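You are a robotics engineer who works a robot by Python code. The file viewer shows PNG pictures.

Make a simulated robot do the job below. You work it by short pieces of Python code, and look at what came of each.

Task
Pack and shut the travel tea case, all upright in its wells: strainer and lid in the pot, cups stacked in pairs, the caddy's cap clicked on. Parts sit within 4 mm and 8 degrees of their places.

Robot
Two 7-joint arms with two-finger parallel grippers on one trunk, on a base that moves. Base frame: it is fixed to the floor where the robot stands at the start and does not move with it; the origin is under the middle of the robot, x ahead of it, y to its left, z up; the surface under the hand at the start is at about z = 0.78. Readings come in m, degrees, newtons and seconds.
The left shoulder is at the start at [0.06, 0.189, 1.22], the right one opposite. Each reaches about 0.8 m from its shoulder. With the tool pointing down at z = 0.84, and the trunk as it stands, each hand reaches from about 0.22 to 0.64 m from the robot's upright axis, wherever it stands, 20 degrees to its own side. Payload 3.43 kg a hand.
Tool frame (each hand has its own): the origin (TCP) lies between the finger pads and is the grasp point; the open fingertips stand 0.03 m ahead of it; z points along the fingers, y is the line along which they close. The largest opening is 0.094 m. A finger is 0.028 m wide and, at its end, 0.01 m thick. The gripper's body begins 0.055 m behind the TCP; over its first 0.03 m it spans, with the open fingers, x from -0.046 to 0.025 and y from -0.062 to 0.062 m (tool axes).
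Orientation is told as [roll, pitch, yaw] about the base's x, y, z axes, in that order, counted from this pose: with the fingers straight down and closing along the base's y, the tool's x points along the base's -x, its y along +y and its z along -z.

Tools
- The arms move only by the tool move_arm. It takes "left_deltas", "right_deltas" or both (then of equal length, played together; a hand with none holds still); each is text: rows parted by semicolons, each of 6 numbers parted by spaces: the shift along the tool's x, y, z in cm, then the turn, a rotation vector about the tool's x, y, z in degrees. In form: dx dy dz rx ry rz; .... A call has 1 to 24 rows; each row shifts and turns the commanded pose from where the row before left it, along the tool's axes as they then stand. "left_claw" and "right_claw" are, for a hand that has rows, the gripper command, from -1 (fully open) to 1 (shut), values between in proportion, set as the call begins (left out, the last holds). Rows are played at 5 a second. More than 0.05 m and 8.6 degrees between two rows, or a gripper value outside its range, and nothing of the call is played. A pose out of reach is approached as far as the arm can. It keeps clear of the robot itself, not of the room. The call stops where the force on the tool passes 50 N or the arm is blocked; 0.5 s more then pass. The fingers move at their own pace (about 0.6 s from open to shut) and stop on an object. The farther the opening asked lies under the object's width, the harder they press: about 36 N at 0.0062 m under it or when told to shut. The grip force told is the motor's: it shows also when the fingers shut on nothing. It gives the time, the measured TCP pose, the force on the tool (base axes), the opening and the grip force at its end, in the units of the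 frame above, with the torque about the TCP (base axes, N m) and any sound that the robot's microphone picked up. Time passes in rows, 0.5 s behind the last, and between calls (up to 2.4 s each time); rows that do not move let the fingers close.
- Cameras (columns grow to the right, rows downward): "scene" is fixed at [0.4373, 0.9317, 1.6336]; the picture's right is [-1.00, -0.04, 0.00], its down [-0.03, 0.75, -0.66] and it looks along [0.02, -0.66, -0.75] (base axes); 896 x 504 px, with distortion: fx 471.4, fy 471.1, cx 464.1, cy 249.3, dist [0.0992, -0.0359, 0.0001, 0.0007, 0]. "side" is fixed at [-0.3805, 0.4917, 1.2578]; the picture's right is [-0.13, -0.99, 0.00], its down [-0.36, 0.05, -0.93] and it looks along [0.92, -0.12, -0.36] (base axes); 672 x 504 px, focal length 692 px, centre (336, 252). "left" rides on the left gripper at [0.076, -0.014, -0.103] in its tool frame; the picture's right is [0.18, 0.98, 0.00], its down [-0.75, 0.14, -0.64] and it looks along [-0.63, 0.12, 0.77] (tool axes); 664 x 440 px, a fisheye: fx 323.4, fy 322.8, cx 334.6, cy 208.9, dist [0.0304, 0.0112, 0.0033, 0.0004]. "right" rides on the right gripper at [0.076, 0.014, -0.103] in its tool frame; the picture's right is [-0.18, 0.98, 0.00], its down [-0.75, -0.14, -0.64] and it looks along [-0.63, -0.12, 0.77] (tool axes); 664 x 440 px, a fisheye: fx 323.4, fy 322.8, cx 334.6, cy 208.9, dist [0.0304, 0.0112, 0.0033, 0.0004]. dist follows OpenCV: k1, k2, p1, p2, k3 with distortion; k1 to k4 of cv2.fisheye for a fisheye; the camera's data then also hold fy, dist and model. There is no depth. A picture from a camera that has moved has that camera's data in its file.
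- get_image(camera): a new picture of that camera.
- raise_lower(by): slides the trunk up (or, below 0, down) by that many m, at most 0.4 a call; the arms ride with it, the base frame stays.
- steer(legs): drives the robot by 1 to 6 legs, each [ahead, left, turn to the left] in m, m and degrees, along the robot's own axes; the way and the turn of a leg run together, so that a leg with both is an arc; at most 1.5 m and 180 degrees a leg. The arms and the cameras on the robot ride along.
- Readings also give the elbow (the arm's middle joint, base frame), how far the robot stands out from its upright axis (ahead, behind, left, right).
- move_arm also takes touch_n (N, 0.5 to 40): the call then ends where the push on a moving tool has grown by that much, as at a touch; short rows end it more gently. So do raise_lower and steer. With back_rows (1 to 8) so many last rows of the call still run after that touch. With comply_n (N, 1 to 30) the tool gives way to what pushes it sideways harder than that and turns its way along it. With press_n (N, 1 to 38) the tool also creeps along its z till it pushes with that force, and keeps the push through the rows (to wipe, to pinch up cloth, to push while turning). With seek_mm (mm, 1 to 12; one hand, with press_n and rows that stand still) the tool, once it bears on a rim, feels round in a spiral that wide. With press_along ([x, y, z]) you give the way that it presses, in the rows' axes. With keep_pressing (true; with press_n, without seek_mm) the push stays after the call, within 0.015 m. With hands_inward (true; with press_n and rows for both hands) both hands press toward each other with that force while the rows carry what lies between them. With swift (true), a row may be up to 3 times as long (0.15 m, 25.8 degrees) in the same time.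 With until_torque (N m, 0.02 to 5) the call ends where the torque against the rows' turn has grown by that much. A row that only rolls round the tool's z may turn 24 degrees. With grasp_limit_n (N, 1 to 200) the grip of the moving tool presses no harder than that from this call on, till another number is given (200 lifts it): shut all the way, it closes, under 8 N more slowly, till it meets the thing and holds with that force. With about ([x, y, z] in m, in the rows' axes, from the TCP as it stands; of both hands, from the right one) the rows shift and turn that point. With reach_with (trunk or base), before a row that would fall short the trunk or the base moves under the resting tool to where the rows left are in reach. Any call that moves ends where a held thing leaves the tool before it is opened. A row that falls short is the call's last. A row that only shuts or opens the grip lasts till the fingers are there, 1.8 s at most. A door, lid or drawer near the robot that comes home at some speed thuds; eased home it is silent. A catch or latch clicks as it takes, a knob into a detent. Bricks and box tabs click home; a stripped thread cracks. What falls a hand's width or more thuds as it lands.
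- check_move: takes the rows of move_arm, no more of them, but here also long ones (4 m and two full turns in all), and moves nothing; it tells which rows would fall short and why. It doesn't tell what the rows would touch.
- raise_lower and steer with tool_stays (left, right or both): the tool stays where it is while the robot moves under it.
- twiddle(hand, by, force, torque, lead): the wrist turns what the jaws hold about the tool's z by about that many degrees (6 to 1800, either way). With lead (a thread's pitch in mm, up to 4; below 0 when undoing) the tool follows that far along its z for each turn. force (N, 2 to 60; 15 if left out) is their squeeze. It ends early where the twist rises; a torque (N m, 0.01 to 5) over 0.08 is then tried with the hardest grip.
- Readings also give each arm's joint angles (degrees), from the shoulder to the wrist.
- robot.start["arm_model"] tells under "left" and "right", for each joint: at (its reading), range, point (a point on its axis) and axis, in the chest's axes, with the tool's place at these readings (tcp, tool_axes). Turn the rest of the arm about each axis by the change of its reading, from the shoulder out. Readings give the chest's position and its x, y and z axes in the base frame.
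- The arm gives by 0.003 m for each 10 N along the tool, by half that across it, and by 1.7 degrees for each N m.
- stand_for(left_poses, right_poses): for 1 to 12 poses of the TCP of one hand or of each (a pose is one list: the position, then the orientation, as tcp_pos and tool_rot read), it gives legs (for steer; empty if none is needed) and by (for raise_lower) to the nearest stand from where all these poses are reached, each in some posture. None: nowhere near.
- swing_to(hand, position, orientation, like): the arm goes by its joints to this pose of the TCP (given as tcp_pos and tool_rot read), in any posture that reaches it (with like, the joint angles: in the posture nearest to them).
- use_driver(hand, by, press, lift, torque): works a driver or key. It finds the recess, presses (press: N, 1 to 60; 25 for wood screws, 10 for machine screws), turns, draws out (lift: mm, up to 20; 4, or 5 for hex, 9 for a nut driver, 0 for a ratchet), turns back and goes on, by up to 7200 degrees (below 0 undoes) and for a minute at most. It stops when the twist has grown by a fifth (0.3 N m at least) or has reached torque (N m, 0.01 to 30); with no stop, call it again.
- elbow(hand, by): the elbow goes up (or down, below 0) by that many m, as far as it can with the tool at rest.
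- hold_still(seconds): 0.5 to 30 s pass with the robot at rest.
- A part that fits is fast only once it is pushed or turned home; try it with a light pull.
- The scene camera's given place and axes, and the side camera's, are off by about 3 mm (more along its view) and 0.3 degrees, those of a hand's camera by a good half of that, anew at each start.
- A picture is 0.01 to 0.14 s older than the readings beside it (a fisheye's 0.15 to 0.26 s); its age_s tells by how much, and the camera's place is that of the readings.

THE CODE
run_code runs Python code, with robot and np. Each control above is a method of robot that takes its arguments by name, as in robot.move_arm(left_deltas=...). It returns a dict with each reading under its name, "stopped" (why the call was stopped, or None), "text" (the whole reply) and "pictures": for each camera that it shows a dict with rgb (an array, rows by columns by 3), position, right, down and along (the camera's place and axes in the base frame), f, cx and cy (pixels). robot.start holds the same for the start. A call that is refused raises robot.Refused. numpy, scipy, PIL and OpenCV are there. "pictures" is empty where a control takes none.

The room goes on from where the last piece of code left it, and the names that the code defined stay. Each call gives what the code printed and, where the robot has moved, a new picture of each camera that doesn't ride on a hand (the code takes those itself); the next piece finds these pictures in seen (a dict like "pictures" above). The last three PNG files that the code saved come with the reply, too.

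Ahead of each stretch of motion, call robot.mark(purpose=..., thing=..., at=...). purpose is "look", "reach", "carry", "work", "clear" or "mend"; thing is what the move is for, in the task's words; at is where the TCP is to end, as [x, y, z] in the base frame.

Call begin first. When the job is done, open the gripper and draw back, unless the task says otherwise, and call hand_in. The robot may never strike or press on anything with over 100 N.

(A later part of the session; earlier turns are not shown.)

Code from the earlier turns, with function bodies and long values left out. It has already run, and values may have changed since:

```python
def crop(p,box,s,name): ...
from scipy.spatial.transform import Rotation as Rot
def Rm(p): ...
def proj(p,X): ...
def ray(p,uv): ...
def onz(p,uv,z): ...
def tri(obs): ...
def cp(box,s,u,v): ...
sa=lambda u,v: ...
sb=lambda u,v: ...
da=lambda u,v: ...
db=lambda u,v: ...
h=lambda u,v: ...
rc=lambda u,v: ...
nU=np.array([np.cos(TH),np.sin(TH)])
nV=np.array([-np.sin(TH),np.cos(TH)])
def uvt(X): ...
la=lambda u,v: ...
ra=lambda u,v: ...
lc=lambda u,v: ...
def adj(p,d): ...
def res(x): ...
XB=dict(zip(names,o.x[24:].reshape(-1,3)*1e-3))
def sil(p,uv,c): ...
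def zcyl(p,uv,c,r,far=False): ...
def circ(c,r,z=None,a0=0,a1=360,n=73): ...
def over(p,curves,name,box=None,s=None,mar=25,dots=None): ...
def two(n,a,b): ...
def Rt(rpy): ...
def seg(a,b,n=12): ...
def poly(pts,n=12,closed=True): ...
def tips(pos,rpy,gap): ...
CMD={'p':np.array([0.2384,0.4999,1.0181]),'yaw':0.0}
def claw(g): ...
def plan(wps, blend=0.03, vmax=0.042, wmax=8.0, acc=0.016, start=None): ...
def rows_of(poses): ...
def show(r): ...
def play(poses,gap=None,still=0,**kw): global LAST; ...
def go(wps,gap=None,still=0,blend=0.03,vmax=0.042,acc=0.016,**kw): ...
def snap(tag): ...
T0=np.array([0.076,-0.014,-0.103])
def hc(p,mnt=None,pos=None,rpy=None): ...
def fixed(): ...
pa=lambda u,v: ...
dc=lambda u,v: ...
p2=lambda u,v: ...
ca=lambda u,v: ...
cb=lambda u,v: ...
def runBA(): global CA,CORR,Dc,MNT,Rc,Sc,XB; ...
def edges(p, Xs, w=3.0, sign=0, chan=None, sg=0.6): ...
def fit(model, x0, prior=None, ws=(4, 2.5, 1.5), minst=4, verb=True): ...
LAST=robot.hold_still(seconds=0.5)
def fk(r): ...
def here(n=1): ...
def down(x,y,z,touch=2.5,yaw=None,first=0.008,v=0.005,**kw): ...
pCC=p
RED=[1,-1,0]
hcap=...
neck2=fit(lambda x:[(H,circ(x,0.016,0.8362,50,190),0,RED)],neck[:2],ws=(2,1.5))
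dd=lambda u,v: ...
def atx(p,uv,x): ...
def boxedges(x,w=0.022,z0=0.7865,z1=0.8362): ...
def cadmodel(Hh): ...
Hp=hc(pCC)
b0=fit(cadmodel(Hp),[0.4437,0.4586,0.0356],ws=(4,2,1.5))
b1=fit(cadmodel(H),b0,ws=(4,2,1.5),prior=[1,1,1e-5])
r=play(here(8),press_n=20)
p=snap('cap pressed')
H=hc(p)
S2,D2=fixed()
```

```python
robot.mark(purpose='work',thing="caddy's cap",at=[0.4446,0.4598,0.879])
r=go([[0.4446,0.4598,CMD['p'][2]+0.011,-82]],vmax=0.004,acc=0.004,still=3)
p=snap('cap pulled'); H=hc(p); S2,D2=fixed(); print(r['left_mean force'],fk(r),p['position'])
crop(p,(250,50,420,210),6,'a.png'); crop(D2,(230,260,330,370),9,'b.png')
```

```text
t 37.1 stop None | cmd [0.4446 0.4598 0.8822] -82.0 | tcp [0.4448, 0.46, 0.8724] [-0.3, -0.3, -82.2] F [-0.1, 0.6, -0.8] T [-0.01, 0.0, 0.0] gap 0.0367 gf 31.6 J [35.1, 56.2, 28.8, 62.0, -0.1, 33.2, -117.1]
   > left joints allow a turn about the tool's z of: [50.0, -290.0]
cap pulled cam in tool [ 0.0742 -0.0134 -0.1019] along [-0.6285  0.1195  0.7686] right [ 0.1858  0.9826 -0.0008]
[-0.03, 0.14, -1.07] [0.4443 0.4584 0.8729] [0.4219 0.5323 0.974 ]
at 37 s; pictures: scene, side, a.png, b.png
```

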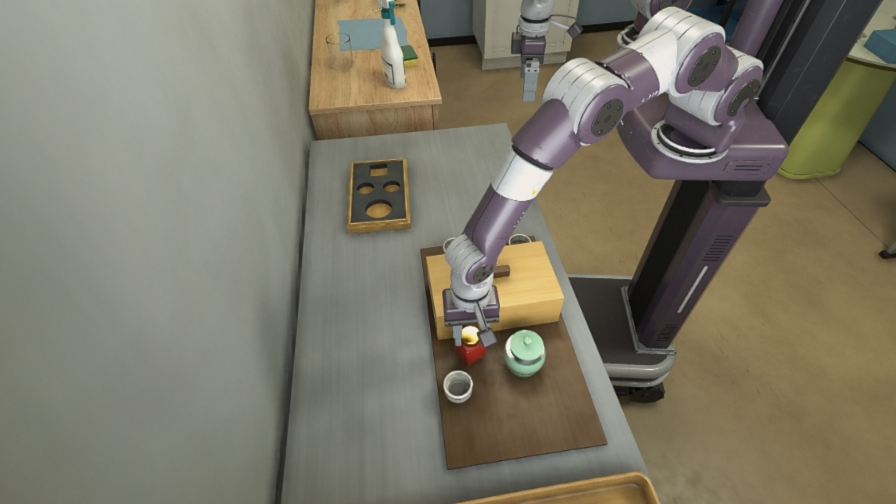

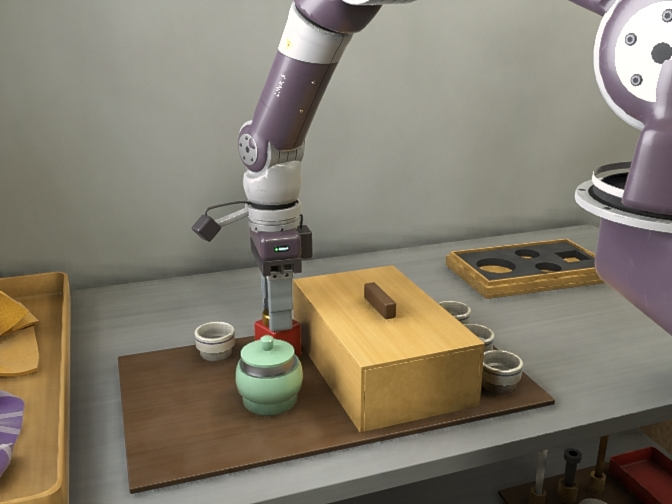

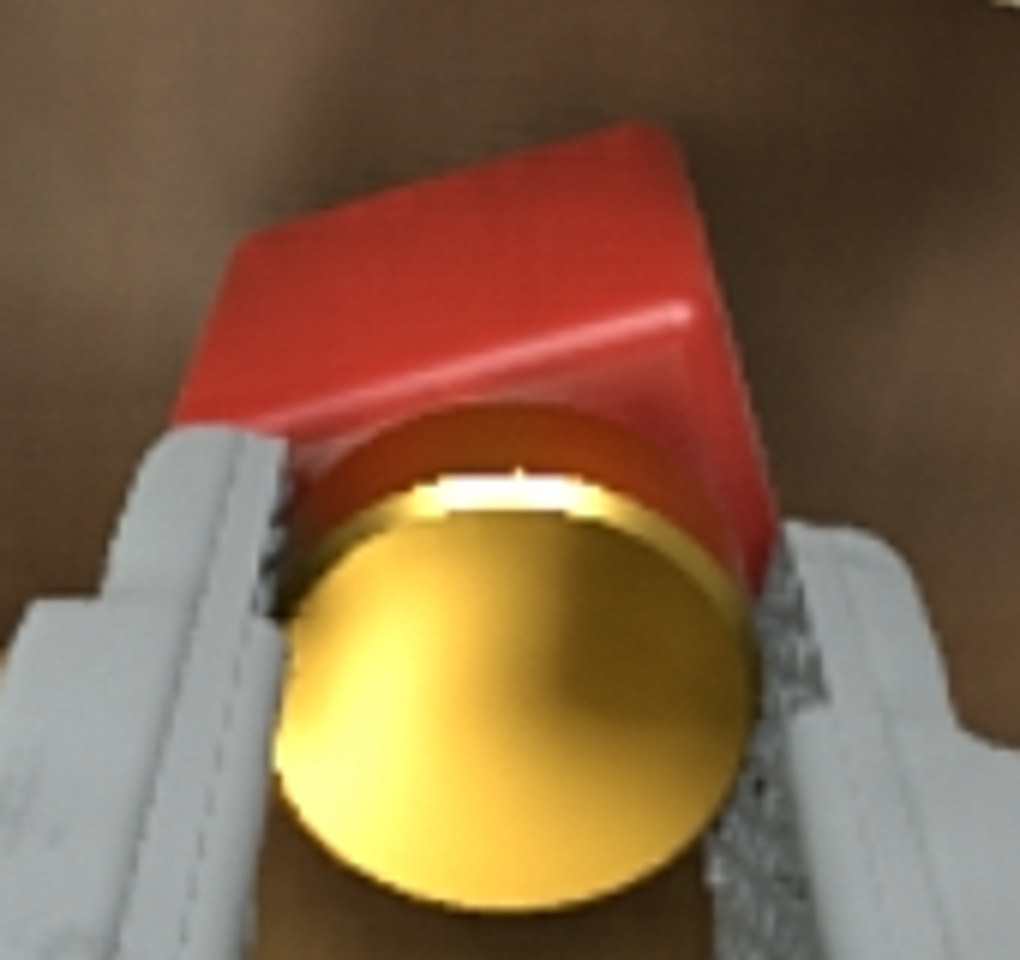

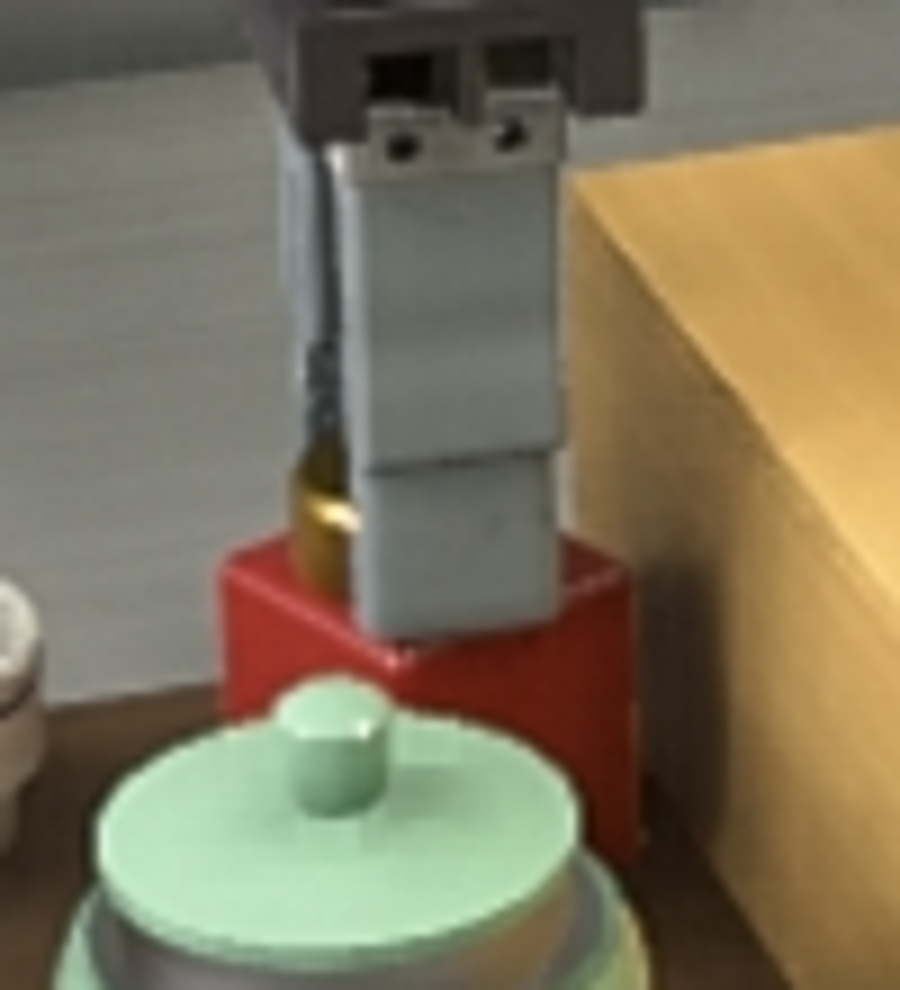

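```python
CMD['p']=np.array([0.4446,0.4595,0.872])
robot.mark(purpose='clear',thing='caddy',at=[0.4446,0.4595,0.90])
play(np.array([[0.4446,0.4595,0.8702,-82]]))
robot.mark(purpose='reach',thing='cup',at=[0.4654,0.5434,0.838])
play(np.vstack([here(2),plan([[0.4446,0.4595,0.905,-82],[0.4654,0.5434,0.905,-14],[0.4654,0.5434,0.878,-10]],blend=[0.012,0.02])]),gap=0.066,still=2)
p=snap('over cup4'); H=hc(p); S2,D2=fixed(); pc4=p
over(H,[circ(XB['cup4'],0.0265),circ(XB['cup4'],0.023)],'a.png',mar=30); crop(D2,(170,280,330,400),7,'b.png')
TG={'far':XB['wFar'],'near':XB['wNear'],'wCad':XB['wCad'],'wPot':XB['wPot'],'pot':XB['pot'],'cad':XB['cad'],'cup1':XB['cup1'],'cover':np.array([0.4055,0.3305,0])}
def stand(u,v,hd):
    o=u*nU+v*nV; R=Rot.from_euler('z',hd,degrees=True).as_matrix()[:2,:2]; s=o+R@[0.0565,0.1875]
    ext=max((o+R@[0.225,0.195])@nU,(o+R@[0.16,0.14])@nU+0.07)
    print((u,v,hd),o,'clear %.3f'%(0.306-ext),{k:(round(float(np.linalg.norm(t[:2]-s)),3),round(float(np.degrees(np.arctan2(*(t[:2]-s)[::-1]))-hd))) for k,t in TG.items()})
for a in [(0,-0.06,-52),(0,-0.07,-52),(0,-0.05,-53),(-0.005,-0.07,-51),(0.003,-0.055,-52)]: stand(*a)
```

```text
t 37.7 stop None | cmd [0.4446 0.4595 0.8702] -82.0 | tcp [0.4454, 0.4589, 0.871] [-0.3, -0.3, -82.2] F [0.0, 0.7, -1.1] T [0.03, 0.01, -0.01] gap 0.0367 gf 32.0 J [35.2, 56.5, 28.7, 61.7, 0.0, 33.2, -117.3]
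   > left joints allow a turn about the tool's z of: [50.0, -290.0]
t 41.5 stop None | cmd [0.4654 0.5434 0.878 ] -10.0 | tcp [0.4646, 0.5434, 0.8796] [-0.2, 0.2, -9.9] F [-0.3, 0.2, 0.0] T [-0.02, 0.0, 0.01] gap 0.0661 gf 0.0 J [41.1, 72.3, 15.5, 43.5, 0.0, 48.9, -51.0]
   > left joints allow a turn about the tool's z of: [120.0, -220.0]
over cup4 cam in tool [ 0.0758 -0.0139 -0.1029] along [-0.6322  0.1182  0.7657] right [0.1842 0.9829 0.0002]
a.png box (256, 53, 412, 199) s 7
(0, -0.06, -52) [ 0.012  -0.0588] clear 0.031 {'far': (0.544, 50), 'near': (0.477, 48), 'wCad': (0.53, 41), 'wPot': (0.499, 58), 'pot': (0.486, 125), 'cad': (0.514, 113), 'cup1': (0.227, 102), 'cover': (0.382, 108)}
(0, -0.07, -52) [ 0.014  -0.0686] clear 0.031 {'far': (0.542, 51), 'near': (0.475, 49), 'wCad': (0.526, 42), 'wPot': (0.498, 59), 'pot': (0.495, 125), 'cad': (0.522, 113), 'cup1': (0.233, 104), 'cover': (0.389, 110)}
(0, -0.05, -53) [ 0.01  -0.049] clear 0.033 {'far': (0.545, 50), 'near': (0.478, 48), 'wCad': (0.532, 42), 'wPot': (0.499, 59), 'pot': (0.48, 125), 'cad': (0.509, 113), 'cup1': (0.223, 102), 'cover': (0.377, 109)}
(-0.005, -0.07, -51) [ 0.0091 -0.0696] clear 0.034 {'far': (0.548, 50), 'near': (0.481, 48), 'wCad': (0.533, 41), 'wPot': (0.504, 58), 'pot': (0.495, 123), 'cad': (0.523, 112), 'cup1': (0.236, 102), 'cover': (0.391, 108)}
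(0.003, -0.055, -52) [ 0.0139 -0.0533] clear 0.028 {'far': (0.543, 49), 'near': (0.476, 47), 'wCad': (0.529, 41), 'wPot': (0.497, 58), 'pot': (0.48, 125), 'cad': (0.508, 113), 'cup1': (0.222, 102), 'cover': (0.376, 108)}
at 41 s; pictures: scene, side, a.png, b.png
```

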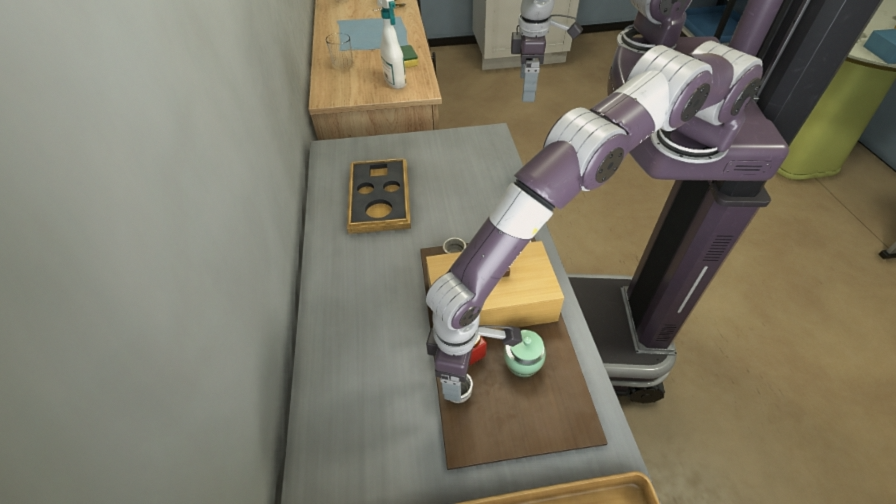

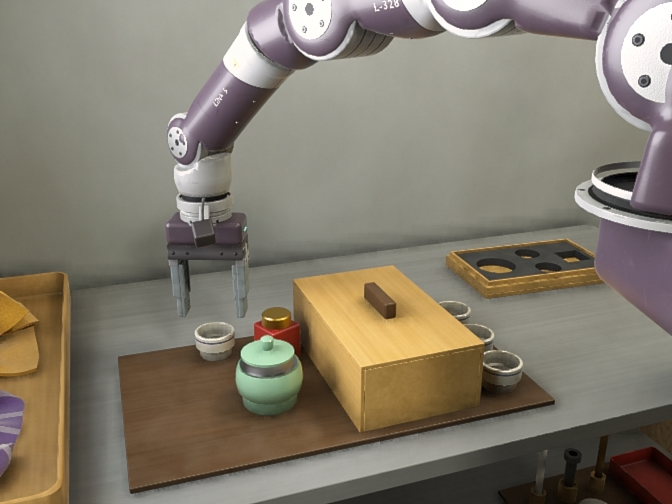

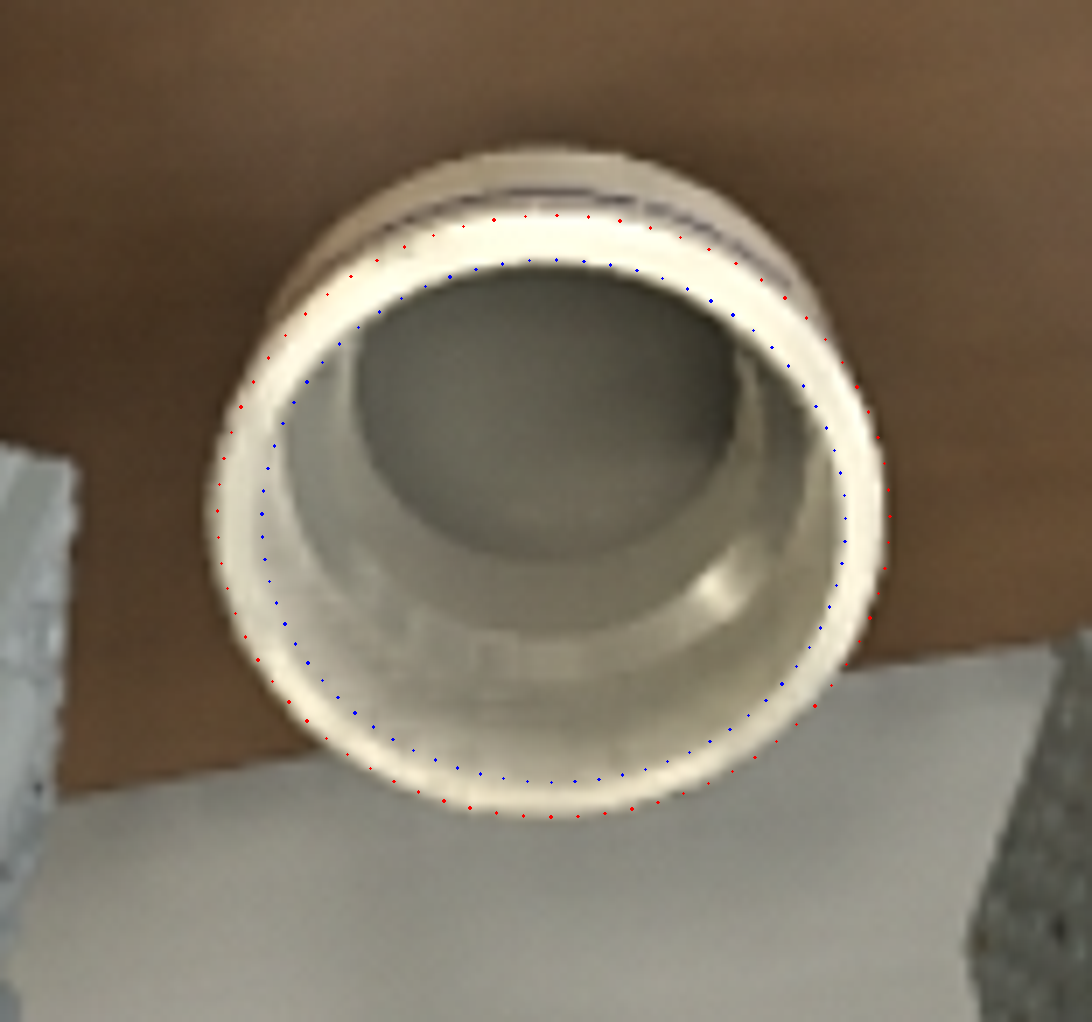

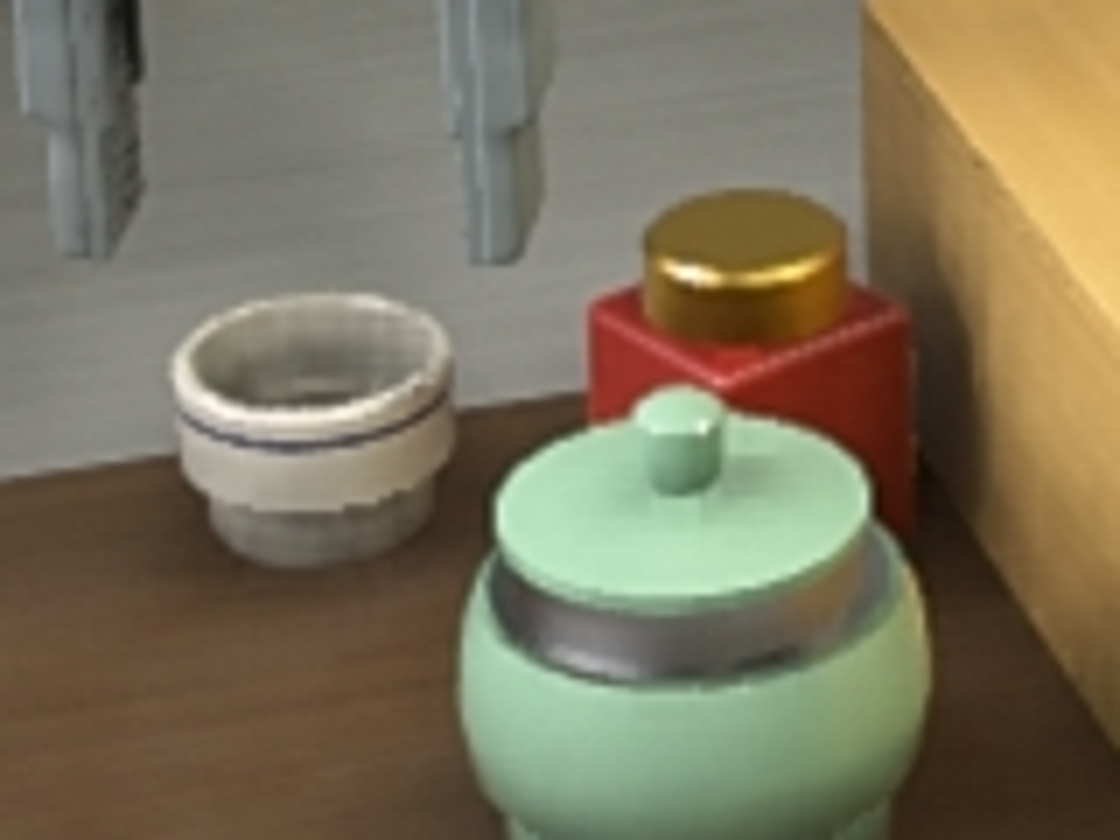

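```python
r=go([[0.4654,0.543,0.858,16],[0.4654,0.543,0.8378,20]],blend=0.008,gap=0.066)
assert not r['stopped']
robot.mark(purpose='carry',thing='cup',at=[0.7383,-0.0097,0.839])
play(here(4),gap=0,grasp_limit_n=15)
pG=snap('cup4 gripped'); pG4=pG
assert 0.047<LAST['left_finger_gap']<0.056
go([[0.4654,0.543,0.89,30],[0.475,0.53,0.955,48]],blend=0.03)
p=snap('cup4 up'); over(hc(pG),[circ(XB['cup4'],0.0265),circ(XB['cup4'],0.023)],'a.png',mar=30)
print(LAST['text'])
```

```text
t 43.1 stop None | cmd [0.4654 0.543  0.8378] 20.0 | tcp [0.4645, 0.5434, 0.839] [-0.2, 0.1, 20.2] F [0.1, -0.7, 0.1] T [0.02, -0.03, -0.01] gap 0.0661 gf 0.0 J [41.2, 80.2, 13.6, 38.3, 0.2, 48.0, -21.2]
   > left joints allow a turn about the tool's z of: [150.0, -190.0]
t 44.6 stop None | cmd [0.4654 0.543  0.8378] 20.0 | tcp [0.4645, 0.5433, 0.8388] [-0.1, 0.0, 20.2] F [-0.1, -0.4, 2.2] T [0.01, 0.02, 0.01] gap 0.0522 gf 13.4 J [41.2, 80.2, 13.6, 38.4, 0.0, 47.8, -21.0]
   > left joints allow a turn about the tool's z of: [150.0, -190.0]
cup4 gripped cam in tool [ 0.0761 -0.0152 -0.1014] along [-0.6299  0.1193  0.7675] right [ 0.1839  0.983  -0.0018]
t 46.3 stop None | cmd [0.475 0.53  0.955] 48.0 | tcp [0.4741, 0.5293, 0.9567] [0.1, 0.2, 48.1] F [0.0, -0.9, -0.4] T [-0.01, 0.0, 0.03] gap 0.0522 gf 13.1 J [39.4, 60.0, 16.7, 51.1, -0.1, 52.2, 8.7]
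   > left joints allow a turn about the tool's z of: [180.0, -160.0]
cup4 up cam in tool [ 0.075  -0.0149 -0.1022] along [-0.6328  0.1171  0.7654] right [0.1844 0.9829 0.002 ]
a.png box (246, 83, 424, 243) s 6
time: 46.3
left_tcp_pos: [0.4741, 0.5293, 0.9567]
left_tool_rot: [0.1, 0.2, 48.1]
left_wrist_force: [0.0, -0.9, -0.4]
left_wrist_torque: [-0.01, 0.0, 0.03]
left_finger_gap: 0.0522
left_gripper_force: 13.1
left_joint angles: [39.4, 60.0, 16.7, 51.1, -0.1, 52.2, 8.7]
left_elbow: [0.2894, 0.3796, 1.3007]
right_tcp_pos: [0.3299, -0.12, 1.0619]
right_tool_rot: [-0.1, 0.0, 0.0]
right_wrist_force: [0.2, 0.1, 0.1]
right_wrist_torque: [-0.01, -0.01, 0.0]
right_finger_gap: 0.0942
right_gripper_force: 0.1
right_joint angles: [-14.4, 8.2, 21.2, 125.7, -0.1, 25.0, 14.5]
right_elbow: [0.1864, -0.1536, 1.5029]
left joints allow a turn about the tool's z of: [180.0, -160.0]
trunk travel left (down, up): [-0.791, 0.199]
robot x, y, heading: [0.004, 0.0016, -0.0]
stands out: [0.529, 0.23, 0.583, 0.267]
chest position: [0.0021, 0.0015, 1.2184]
chest axes: [[1.0, 0.0, -0.0016], [0.0, 1.0, -0.0013], [0.0016, 0.0013, 1.0]]
at 46 s; pictures: scene, side, a.png
```

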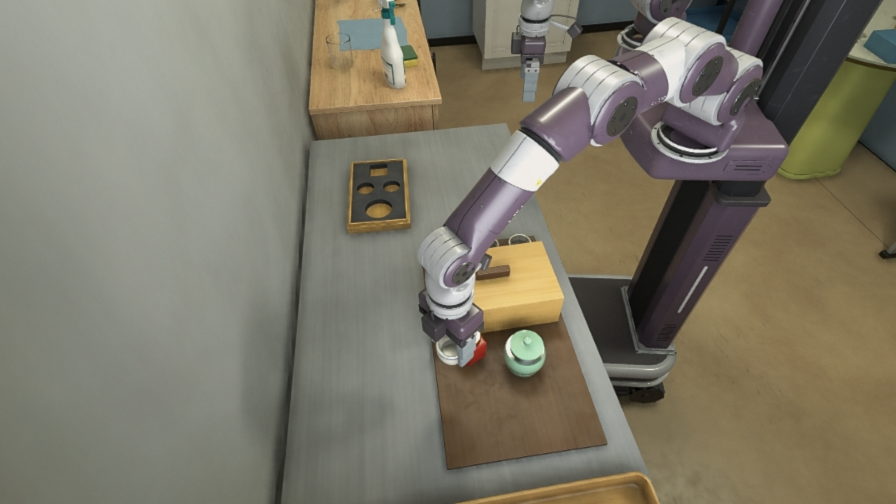

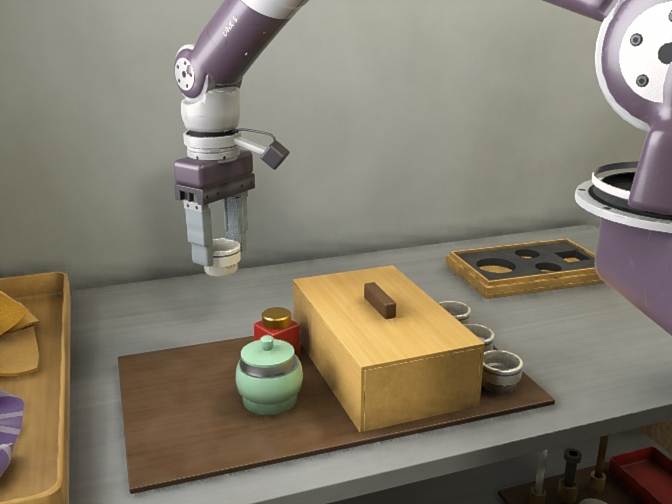

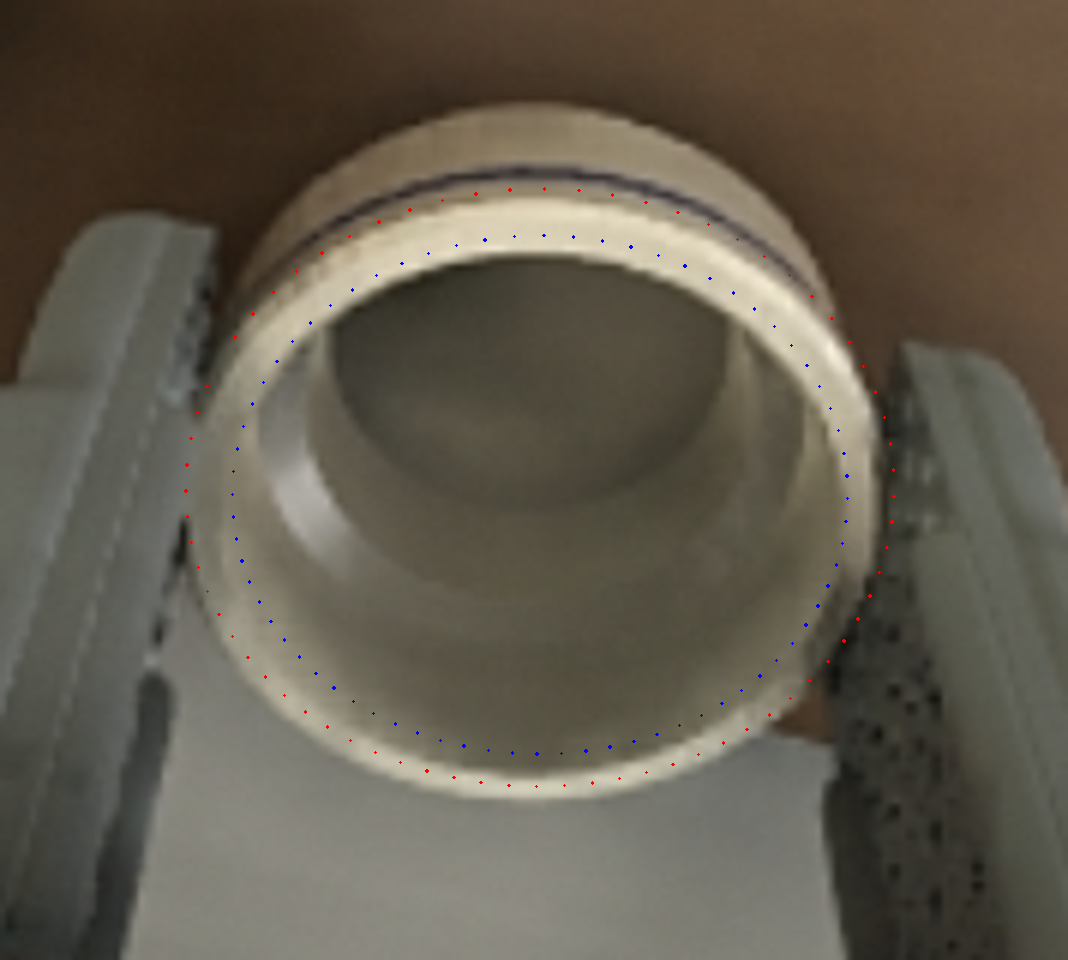

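```python
def leg(a,b):
    d=(b[0]-a[0])*nU+(b[1]-a[1])*nV; t=np.radians(b[2]-a[2]); R=Rot.from_euler('z',-(a[2]+b[2])/2,degrees=True).as_matrix()[:2,:2]
    v=R@d/np.sinc(t/2/np.pi); return [round(float(v[0]),4),round(float(v[1]),4),float(b[2]-a[2])]
A,B,C=(0.0042,0.001,0),(-0.024,-0.03,-28),(0.002,-0.058,-52)
legs=[leg(A,B),leg(B,C)]; print(legs)
robot.mark(purpose='carry',thing='cup',at=[0.7383,-0.0097,0.839])
before=LAST
r=robot.steer(legs=legs); LAST=r; print(r['text'])
```

```text
[[-0.0122, -0.0405, -28.0], [0.0384, 0.0029, -24.0]]
time: 49.7
left_tcp_pos: [0.7214, -0.1062, 0.9572]
left_tool_rot: [0.1, 0.1, -3.9]
left_wrist_force: [-0.3, -0.7, -0.1]
left_wrist_torque: [0.02, 0.04, 0.0]
left_finger_gap: 0.0522
left_gripper_force: 13.4
left_joint angles: [39.4, 60.0, 16.6, 51.0, -0.1, 52.3, 8.6]
left_elbow: [0.4886, -0.0562, 1.3018]
right_tcp_pos: [0.1197, -0.3928, 1.0608]
right_tool_rot: [-0.2, 0.2, -52.0]
right_wrist_force: [0.7, -0.4, 0.1]
right_wrist_torque: [-0.01, 0.01, 0.01]
right_finger_gap: 0.0942
right_gripper_force: 0.1
right_joint angles: [-14.4, 8.2, 21.2, 125.7, -0.1, 25.0, 14.5]
right_elbow: [0.0015, -0.3034, 1.4958]
trunk travel left (down, up): [-0.791, 0.199]
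robot x, y, heading: [0.0113, -0.0561, -52.0]
stands out: [0.529, 0.263, 0.583, 0.267]
chest position: [0.0129, -0.06, 1.2184]
chest axes: [[0.6163, -0.7875, -0.002], [0.7875, 0.6163, -0.0011], [0.0021, -0.0009, 1.0]]
at 50 s; pictures: scene, side
```

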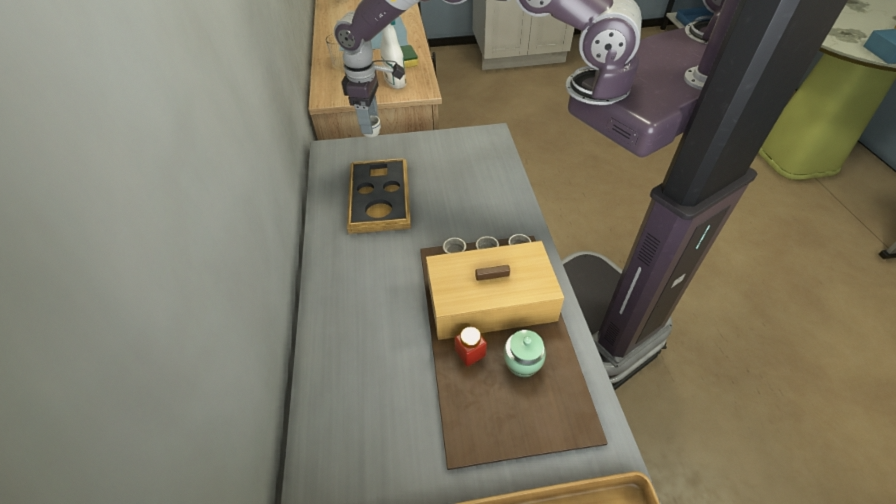

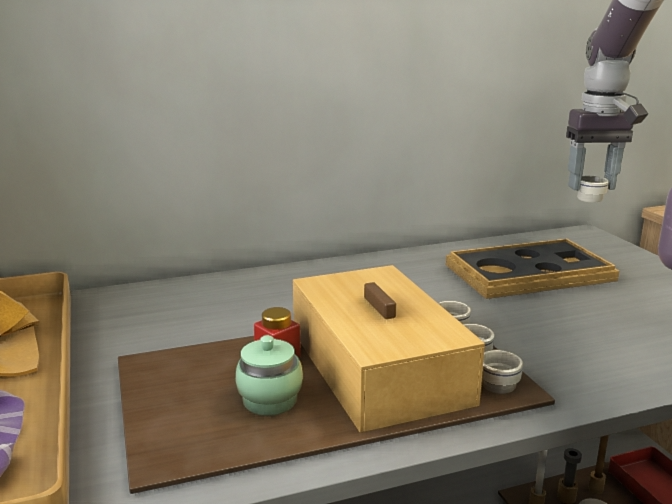

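```python
q=robot.get_image(camera='left')['pictures']['left']
e=[np.array(r['left_tcp_pos']),q['position']-Rt([0,0,-3.95])@T0,fk(r)]; print(e)
CMD['p']=(e[0]+e[1])/2; CMD['p'][2]=0.9562; CMD['yaw']=-3.95
p=snap('over case'); H=hc(p); S2,D2=fixed(); pK=p; SK,DK=S2,D2
cv=[circ(XB['wFar'],0.023),circ(XB['wNear'],0.023),circ(XB['wPot'],0.035),poly([XB[k] for k in ('lipNL','lipFL','lipFR','lipNR')],40)]
over(H,cv,'a.png',box=(200,0,664,300),s=3); crop(D2,(440,130,630,310),6,'b.png')
```

```text
[array([ 0.7214, -0.1062,  0.9572]), array([ 0.7207, -0.107 ,  0.9567]), array([ 0.7197, -0.1069,  0.9581])]
over case cam in tool [ 0.0769 -0.0146 -0.1024] along [-0.6298  0.1192  0.7676] right [ 0.1843  0.9828 -0.0015]
a.png box (200, 0, 664, 300) s 3
at 50 s; pictures: a.png, b.png
```

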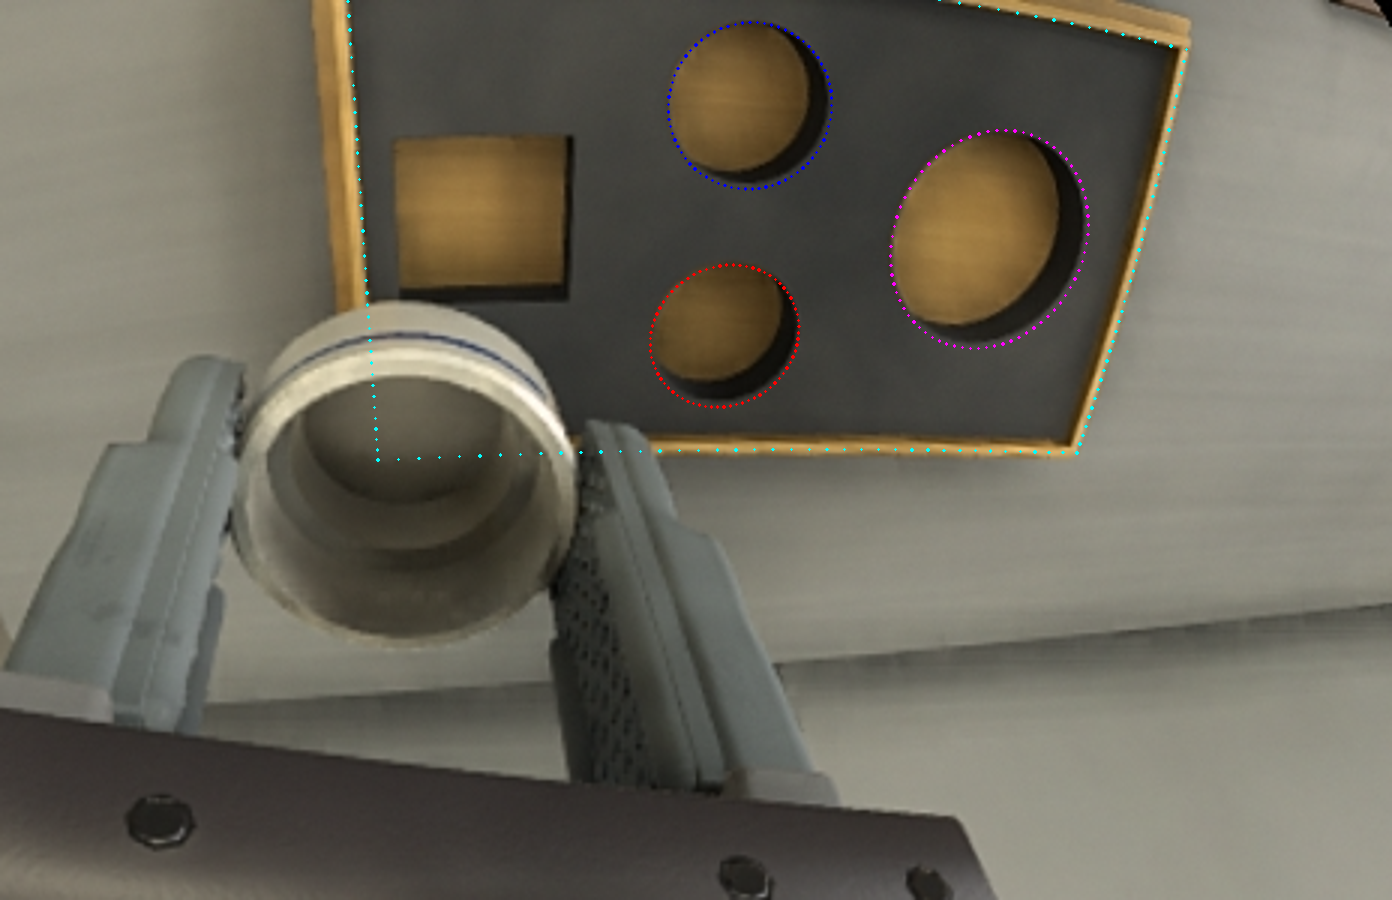

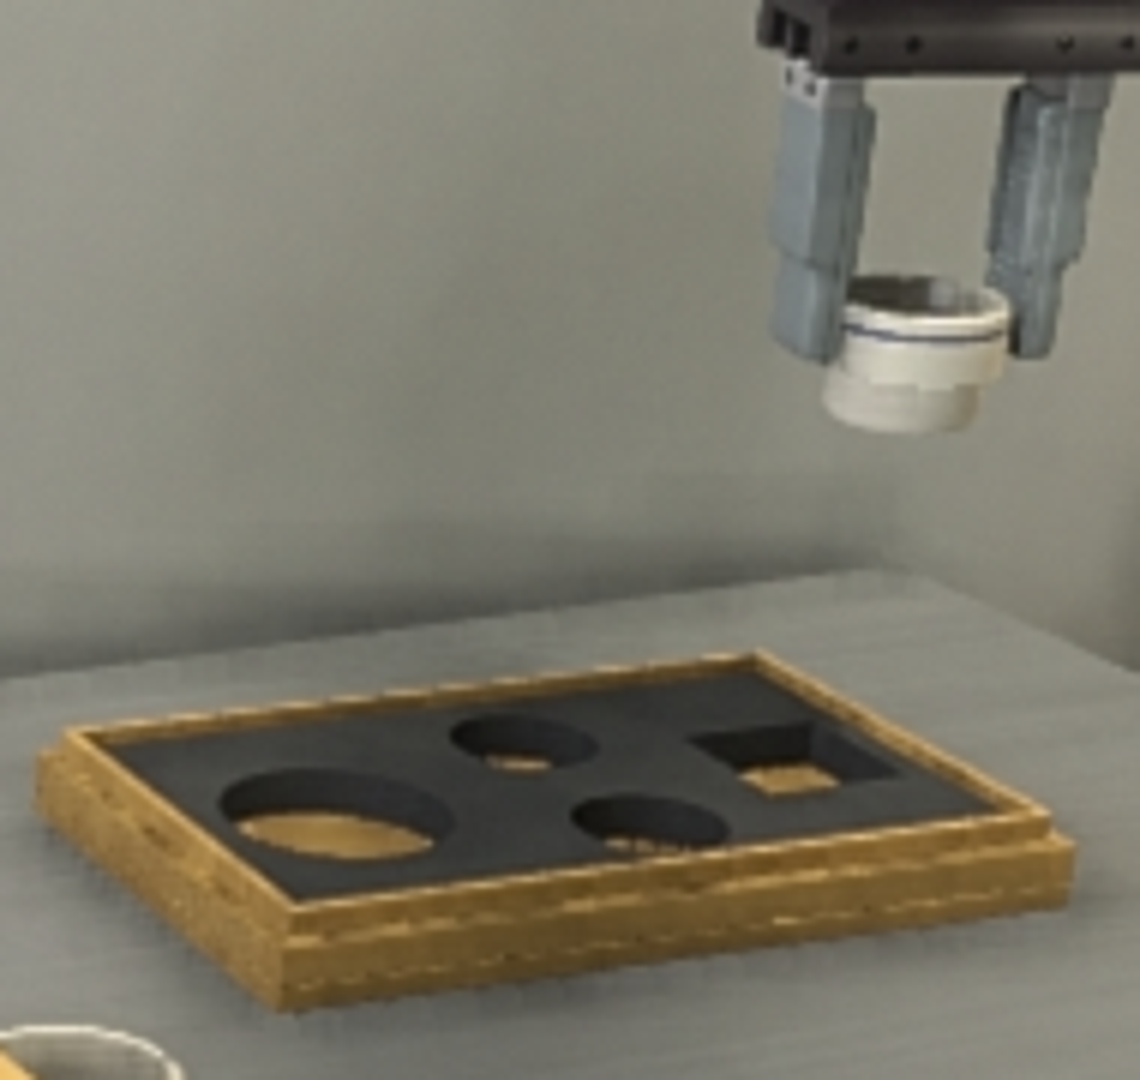

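```python
KP=dict(a=0.0343,vc=-0.0150,rc=0.0222,vp=0.0677,rp=0.034,vq=-0.0857,wq=0.024,zf=0.8009,zb=0.786,lu=0.0705,lv=0.1205,zl=0.8063,ou=0.0765,ov=0.127,ze=0.798)
def kx(pose,pts):
    R=Rot.from_euler('z',pose[2]*1000,degrees=True).as_matrix(); return np.array([pose[0],pose[1],pose[3] if len(pose)>3 else 0])+np.atleast_2d(pts)@R.T
WOOD=[1,0,-1]
def facing(cam,c,half):
    a=np.degrees(np.arctan2(*(cam['position'][:2]-c[:2])[::-1])); return a-half,a+half
def wellm(cam,pose,uv,r,K):
    c=kx(pose,[uv[0],uv[1],K['zf']])[0]; a0,a1=facing(cam,c,65)
    return [(cam,circ(c,r,None,a0,a1,40),0,WOOD),(cam,circ(c,r,None,a0+185,a1+175,40),0,[0,0,1]),(cam,circ(c,r,c[2]-K['zf']+K['zb'],a0+180,a1+180,40),0,WOOD)]
def casem(cam,pose,K):
    m=wellm(cam,pose,(K['a'],K['vc']),K['rc'],K)+wellm(cam,pose,(-K['a'],K['vc']),K['rc'],K)+wellm(cam,pose,(0,K['vp']),K['rp'],K)
    w,v,z=K['wq'],K['vq'],K['zf']
    m+=[(cam,kx(pose,seg([-w,v-.8*w,z],[-w,v+.8*w,z],20)),0,WOOD),(cam,kx(pose,seg([-.8*w,v-w,z],[.6*w,v-w,z],20)),0,WOOD),(cam,kx(pose,seg([w,v-.3*w,z],[w,v+.8*w,z],20)),0,[0,0,1]),(cam,kx(pose,seg([-.8*w,v+w,z],[.8*w,v+w,z],20)),0,[0,0,1]),
        (cam,kx(pose,seg([w,v-.7*w,K['zb']],[w,v+.8*w,K['zb']],20)),0,WOOD),(cam,kx(pose,seg([-.6*w,v+w,K['zb']],[.8*w,v+w,K['zb']],20)),0,WOOD)]
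    m+=[(cam,kx(pose,seg([K['lu'],-0.01,K['zl']],[K['lu'],0.11,K['zl']],40)),0,WOOD),(cam,kx(pose,seg([-.06,K['lv'],K['zl']],[.06,K['lv'],K['zl']],40)),0,WOOD)]
    return m
keys=['a','vc','rc','vp','rp','vq','wq','zb','lu']
def mk(x): K=dict(KP); K.update(zip(keys,x[3:])); return K
x=fit(lambda x:casem(H,x[:3],mk(x)),[0.702,0.0001,0.0093]+[KP[k] for k in keys],ws=(3,2,1.5),prior=[1,1,1]+[0.003]*len(keys))
print(mk(x)); K1=mk(x); pose1=x[:3]
over(H,[m[1] for m in casem(H,x[:3],K1)],'a.png',box=(300,0,610,170),s=4)
print('far',kx(pose1,[K1['a'],K1['vc'],0]))
robot.mark(purpose='carry',thing='cup',at=[0.7383,-0.0097,0.839])
go([[0.737,-0.0097,0.915,9.3],[0.737,-0.0097,0.885,9.3]],blend=0.03,still=2)
p=snap('cup over far well'); H=hc(p); S2,D2=fixed()
over(H,[m[1] for m in casem(H,pose1,K1)],'b.png',box=(100,0,600,270),s=3)
```

```text
fit [ 0.701  -0.0006  0.0092  0.034  -0.0149  0.0223  0.0672  0.0338 -0.086   0.0238  0.7863  0.0718] [(40, 0.1), (40, 0.1), (40, 0.1), (40, 0.1), (40, 0.1), (40, 0.1), (40, 0.09), (40, 0.1), (40, 0.1), (20, 0.1), (20, 0.1), (20, 0.2), (20, 0.2), (20, 0.19), (20, 0.1), (40, 0.1), (40, 0.0)]
{'a': np.float64(0.03400984303294753), 'vc': np.float64(-0.014926596255256818), 'rc': np.float64(0.02225300491746659), 'vp': np.float64(0.06717892775842813), 'rp': np.float64(0.03375570296553156), 'vq': np.float64(-0.08600089001672524), 'wq': np.float64(0.023800953542868417), 'zf': 0.8009, 'zb': np.float64(0.7863403786436414), 'lu': np.float64(0.07182108542873214), 'lv': 0.1205, 'zl': 0.8063, 'ou': 0.0765, 'ov': 0.127, 'ze': 0.798}
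a.png box (300, 0, 610, 170) s 4
far [[ 0.737  -0.0099  0.    ]]
t 51.4 stop None | cmd [ 0.737  -0.0097  0.885 ] 9.3 | tcp [0.7366, -0.0087, 0.8855] [-0.1, 0.1, 9.2] F [0.0, 0.6, -0.6] T [0.02, 0.0, 0.01] gap 0.0522 gf 13.5 J [49.9, 71.9, 15.2, 43.6, 0.0, 49.3, 11.3]
   > left joints allow a turn about the tool's z of: [180.0, -160.0]
cup over far well cam in tool [ 0.0765 -0.0138 -0.1003] along [-0.6305  0.1203  0.7667] right [ 0.1842  0.9829 -0.0027]
b.png box (100, 0, 600, 270) s 3
at 51 s; pictures: scene, side, a.png, b.png
```

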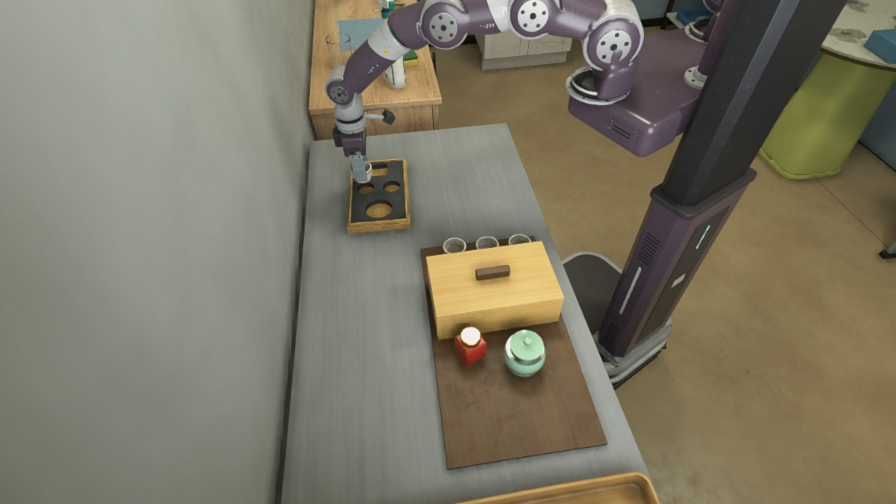

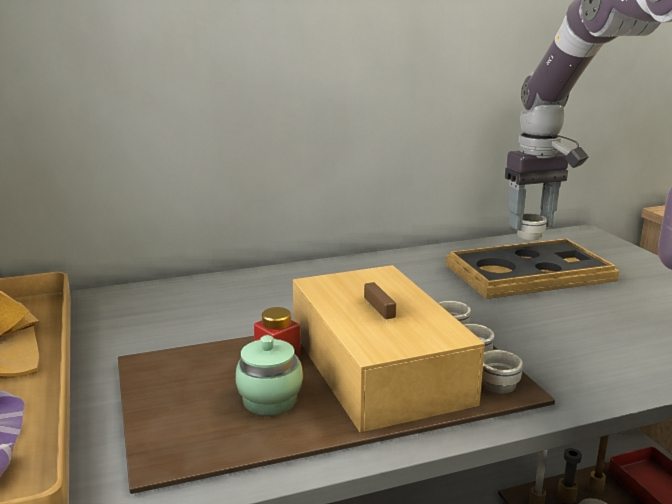

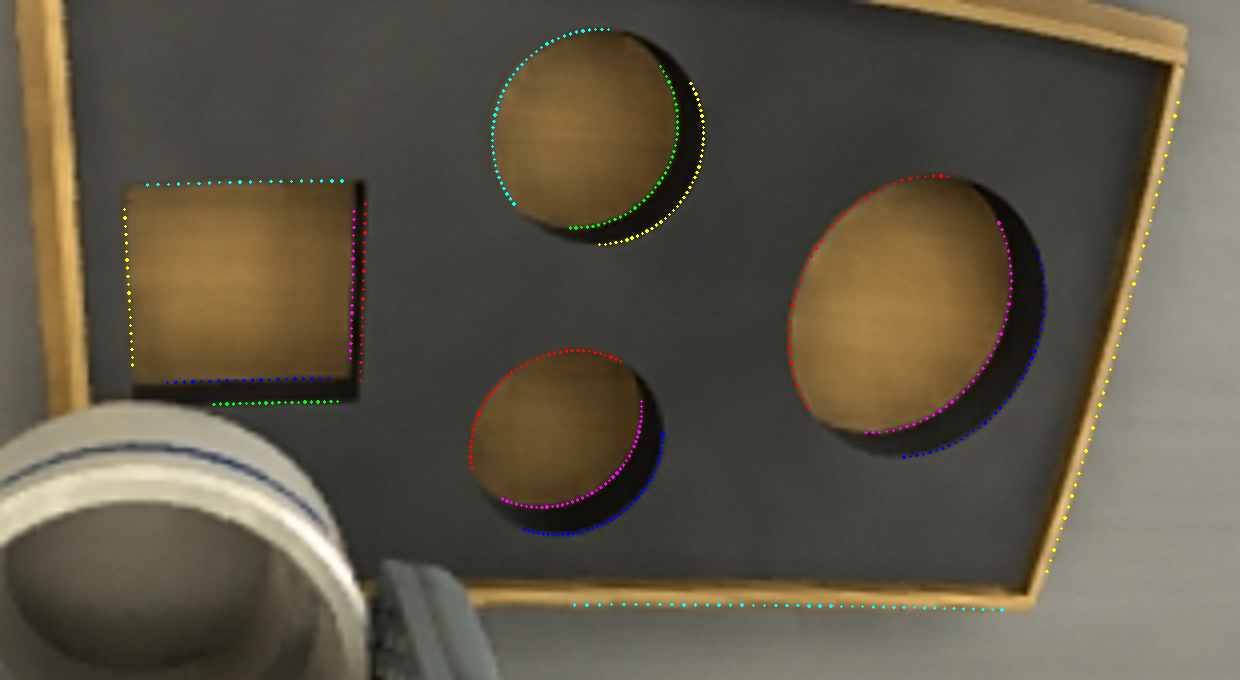

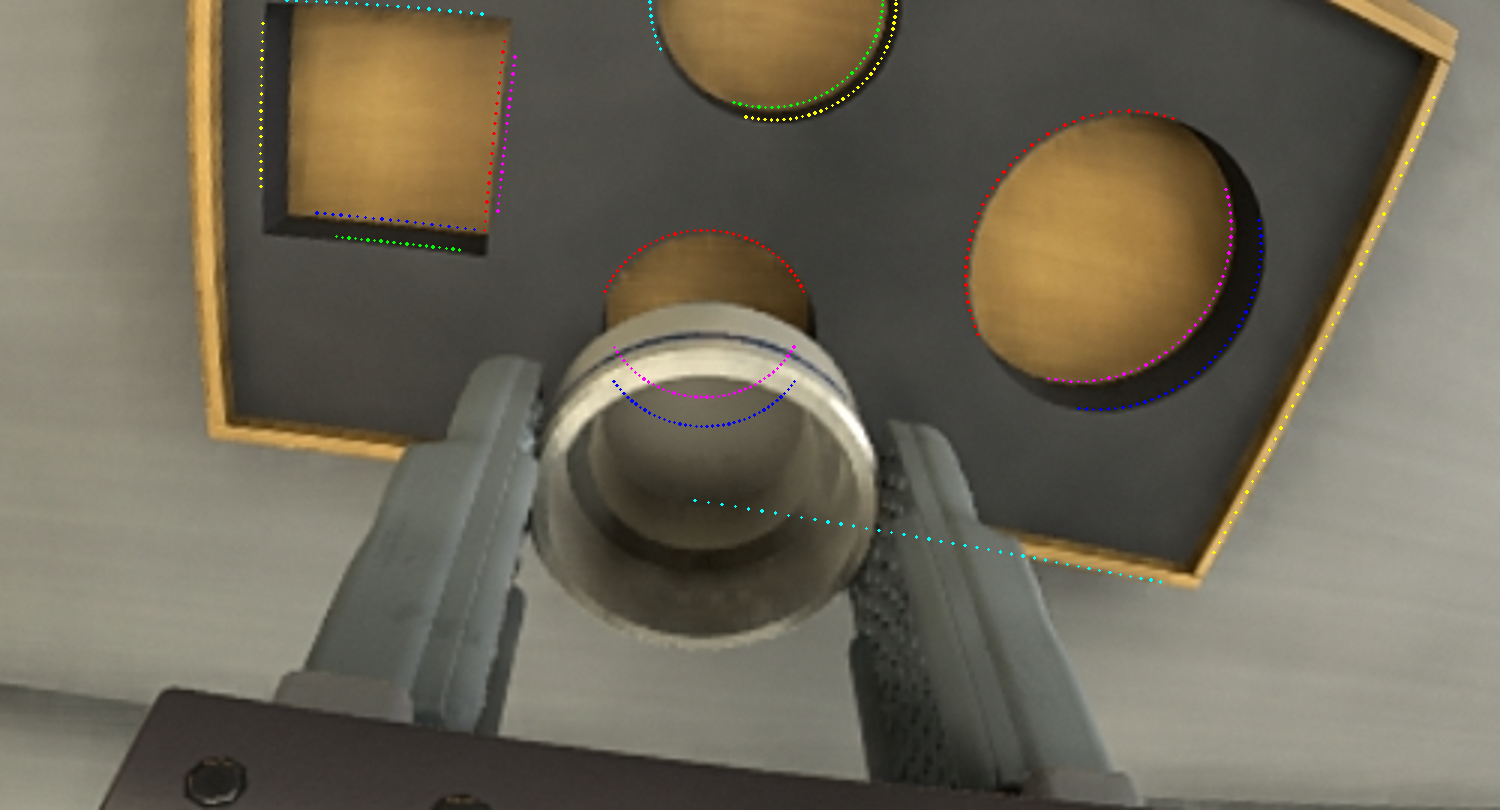

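```python
pK2=p
def cupm(cam,c,R,ri,hb=0.0185,parts='fib'):
    c=np.array(c[:3]); a0,a1=facing(cam,c,55); m=[]
    if 'f' in parts: m.append((cam,circ(c,R-0.0003,c[2]-0.0005,a0+175,a1+185,40),0))
    if 'i' in parts: m.append((cam,circ(c,ri,c[2]-0.0005,a0,a1,40),0))
    if 'b' in parts: m.append((cam,circ(c,R,c[2]-hb,a0,a1,40),0))
    return m
H4=hc(pc4)
x=fit(lambda x:cupm(H4,[x[0],x[1],0.8200],x[2],x[3],x[4])+[(H4,circ([x[0],x[1],0.818],x[2],None,75,100,12),0),(H4,circ([x[0],x[1],0.818],x[2],None,-100,-75,12),0)],[0.4654,0.543,0.0265,0.023,0.0185],ws=(3,2,1.5))
CU=x[2:].copy()
def heldcup(H,z0=None):
    x0=CMD['p']+np.array([0,0,-0.0175])
    a=fit(lambda x:cupm(H,x,*CU),x0,ws=(5,3,1.5)); print('   in tool',(Rt([0,0,CMD['yaw']]).T@(a-CMD['p'])*1e3).round(2)); return a
a=heldcup(H)
a2=fit(lambda x:cupm(H,[x[0],x[1],CMD['p'][2]-0.0178],*CU),a[:2],ws=(3,1.5))
def sel(m,idx): return [m[i] for i in idx]
po=fit(lambda x:sel(casem(H,x,K1),[0,4,5,6,7,8,11,13]),list(pose1)+[0],ws=(3,2,1.5)); print('far',kx(po,[K1['a'],K1['vc'],K1['zf']]))
over(H,[m[1] for m in cupm(H,a,*CU)+sel(casem(H,po,K1),[0])],'a.png',mar=15)
```

```text
fit [0.4659 0.5429 0.0268 0.0229 0.0175] [(40, 0.19), (40, 0.11), (40, 0.2), (12, 0.3), (12, 0.1)]
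  fit [ 0.7399 -0.0089  0.8636] [(33, 0.31), (35, 1.03), (40, 0.19)]
   in tool [-2.98  0.31 21.37]
  fit [ 0.7389 -0.0093] [(24, 0.53), (40, 0.25), (40, 0.44)]
  fit [0.7013 0.0004 0.0094 0.0004] [(40, 0.1), (35, 0.2), (33, 0.1), (40, 0.1), (40, 0.1), (40, 0.1), (20, 0.2), (20, 0.1)]
far [[ 0.7373 -0.0088  0.8013]]
a.png box (272, 62, 395, 226) s 6
at 51 s; pictures: a.png
```

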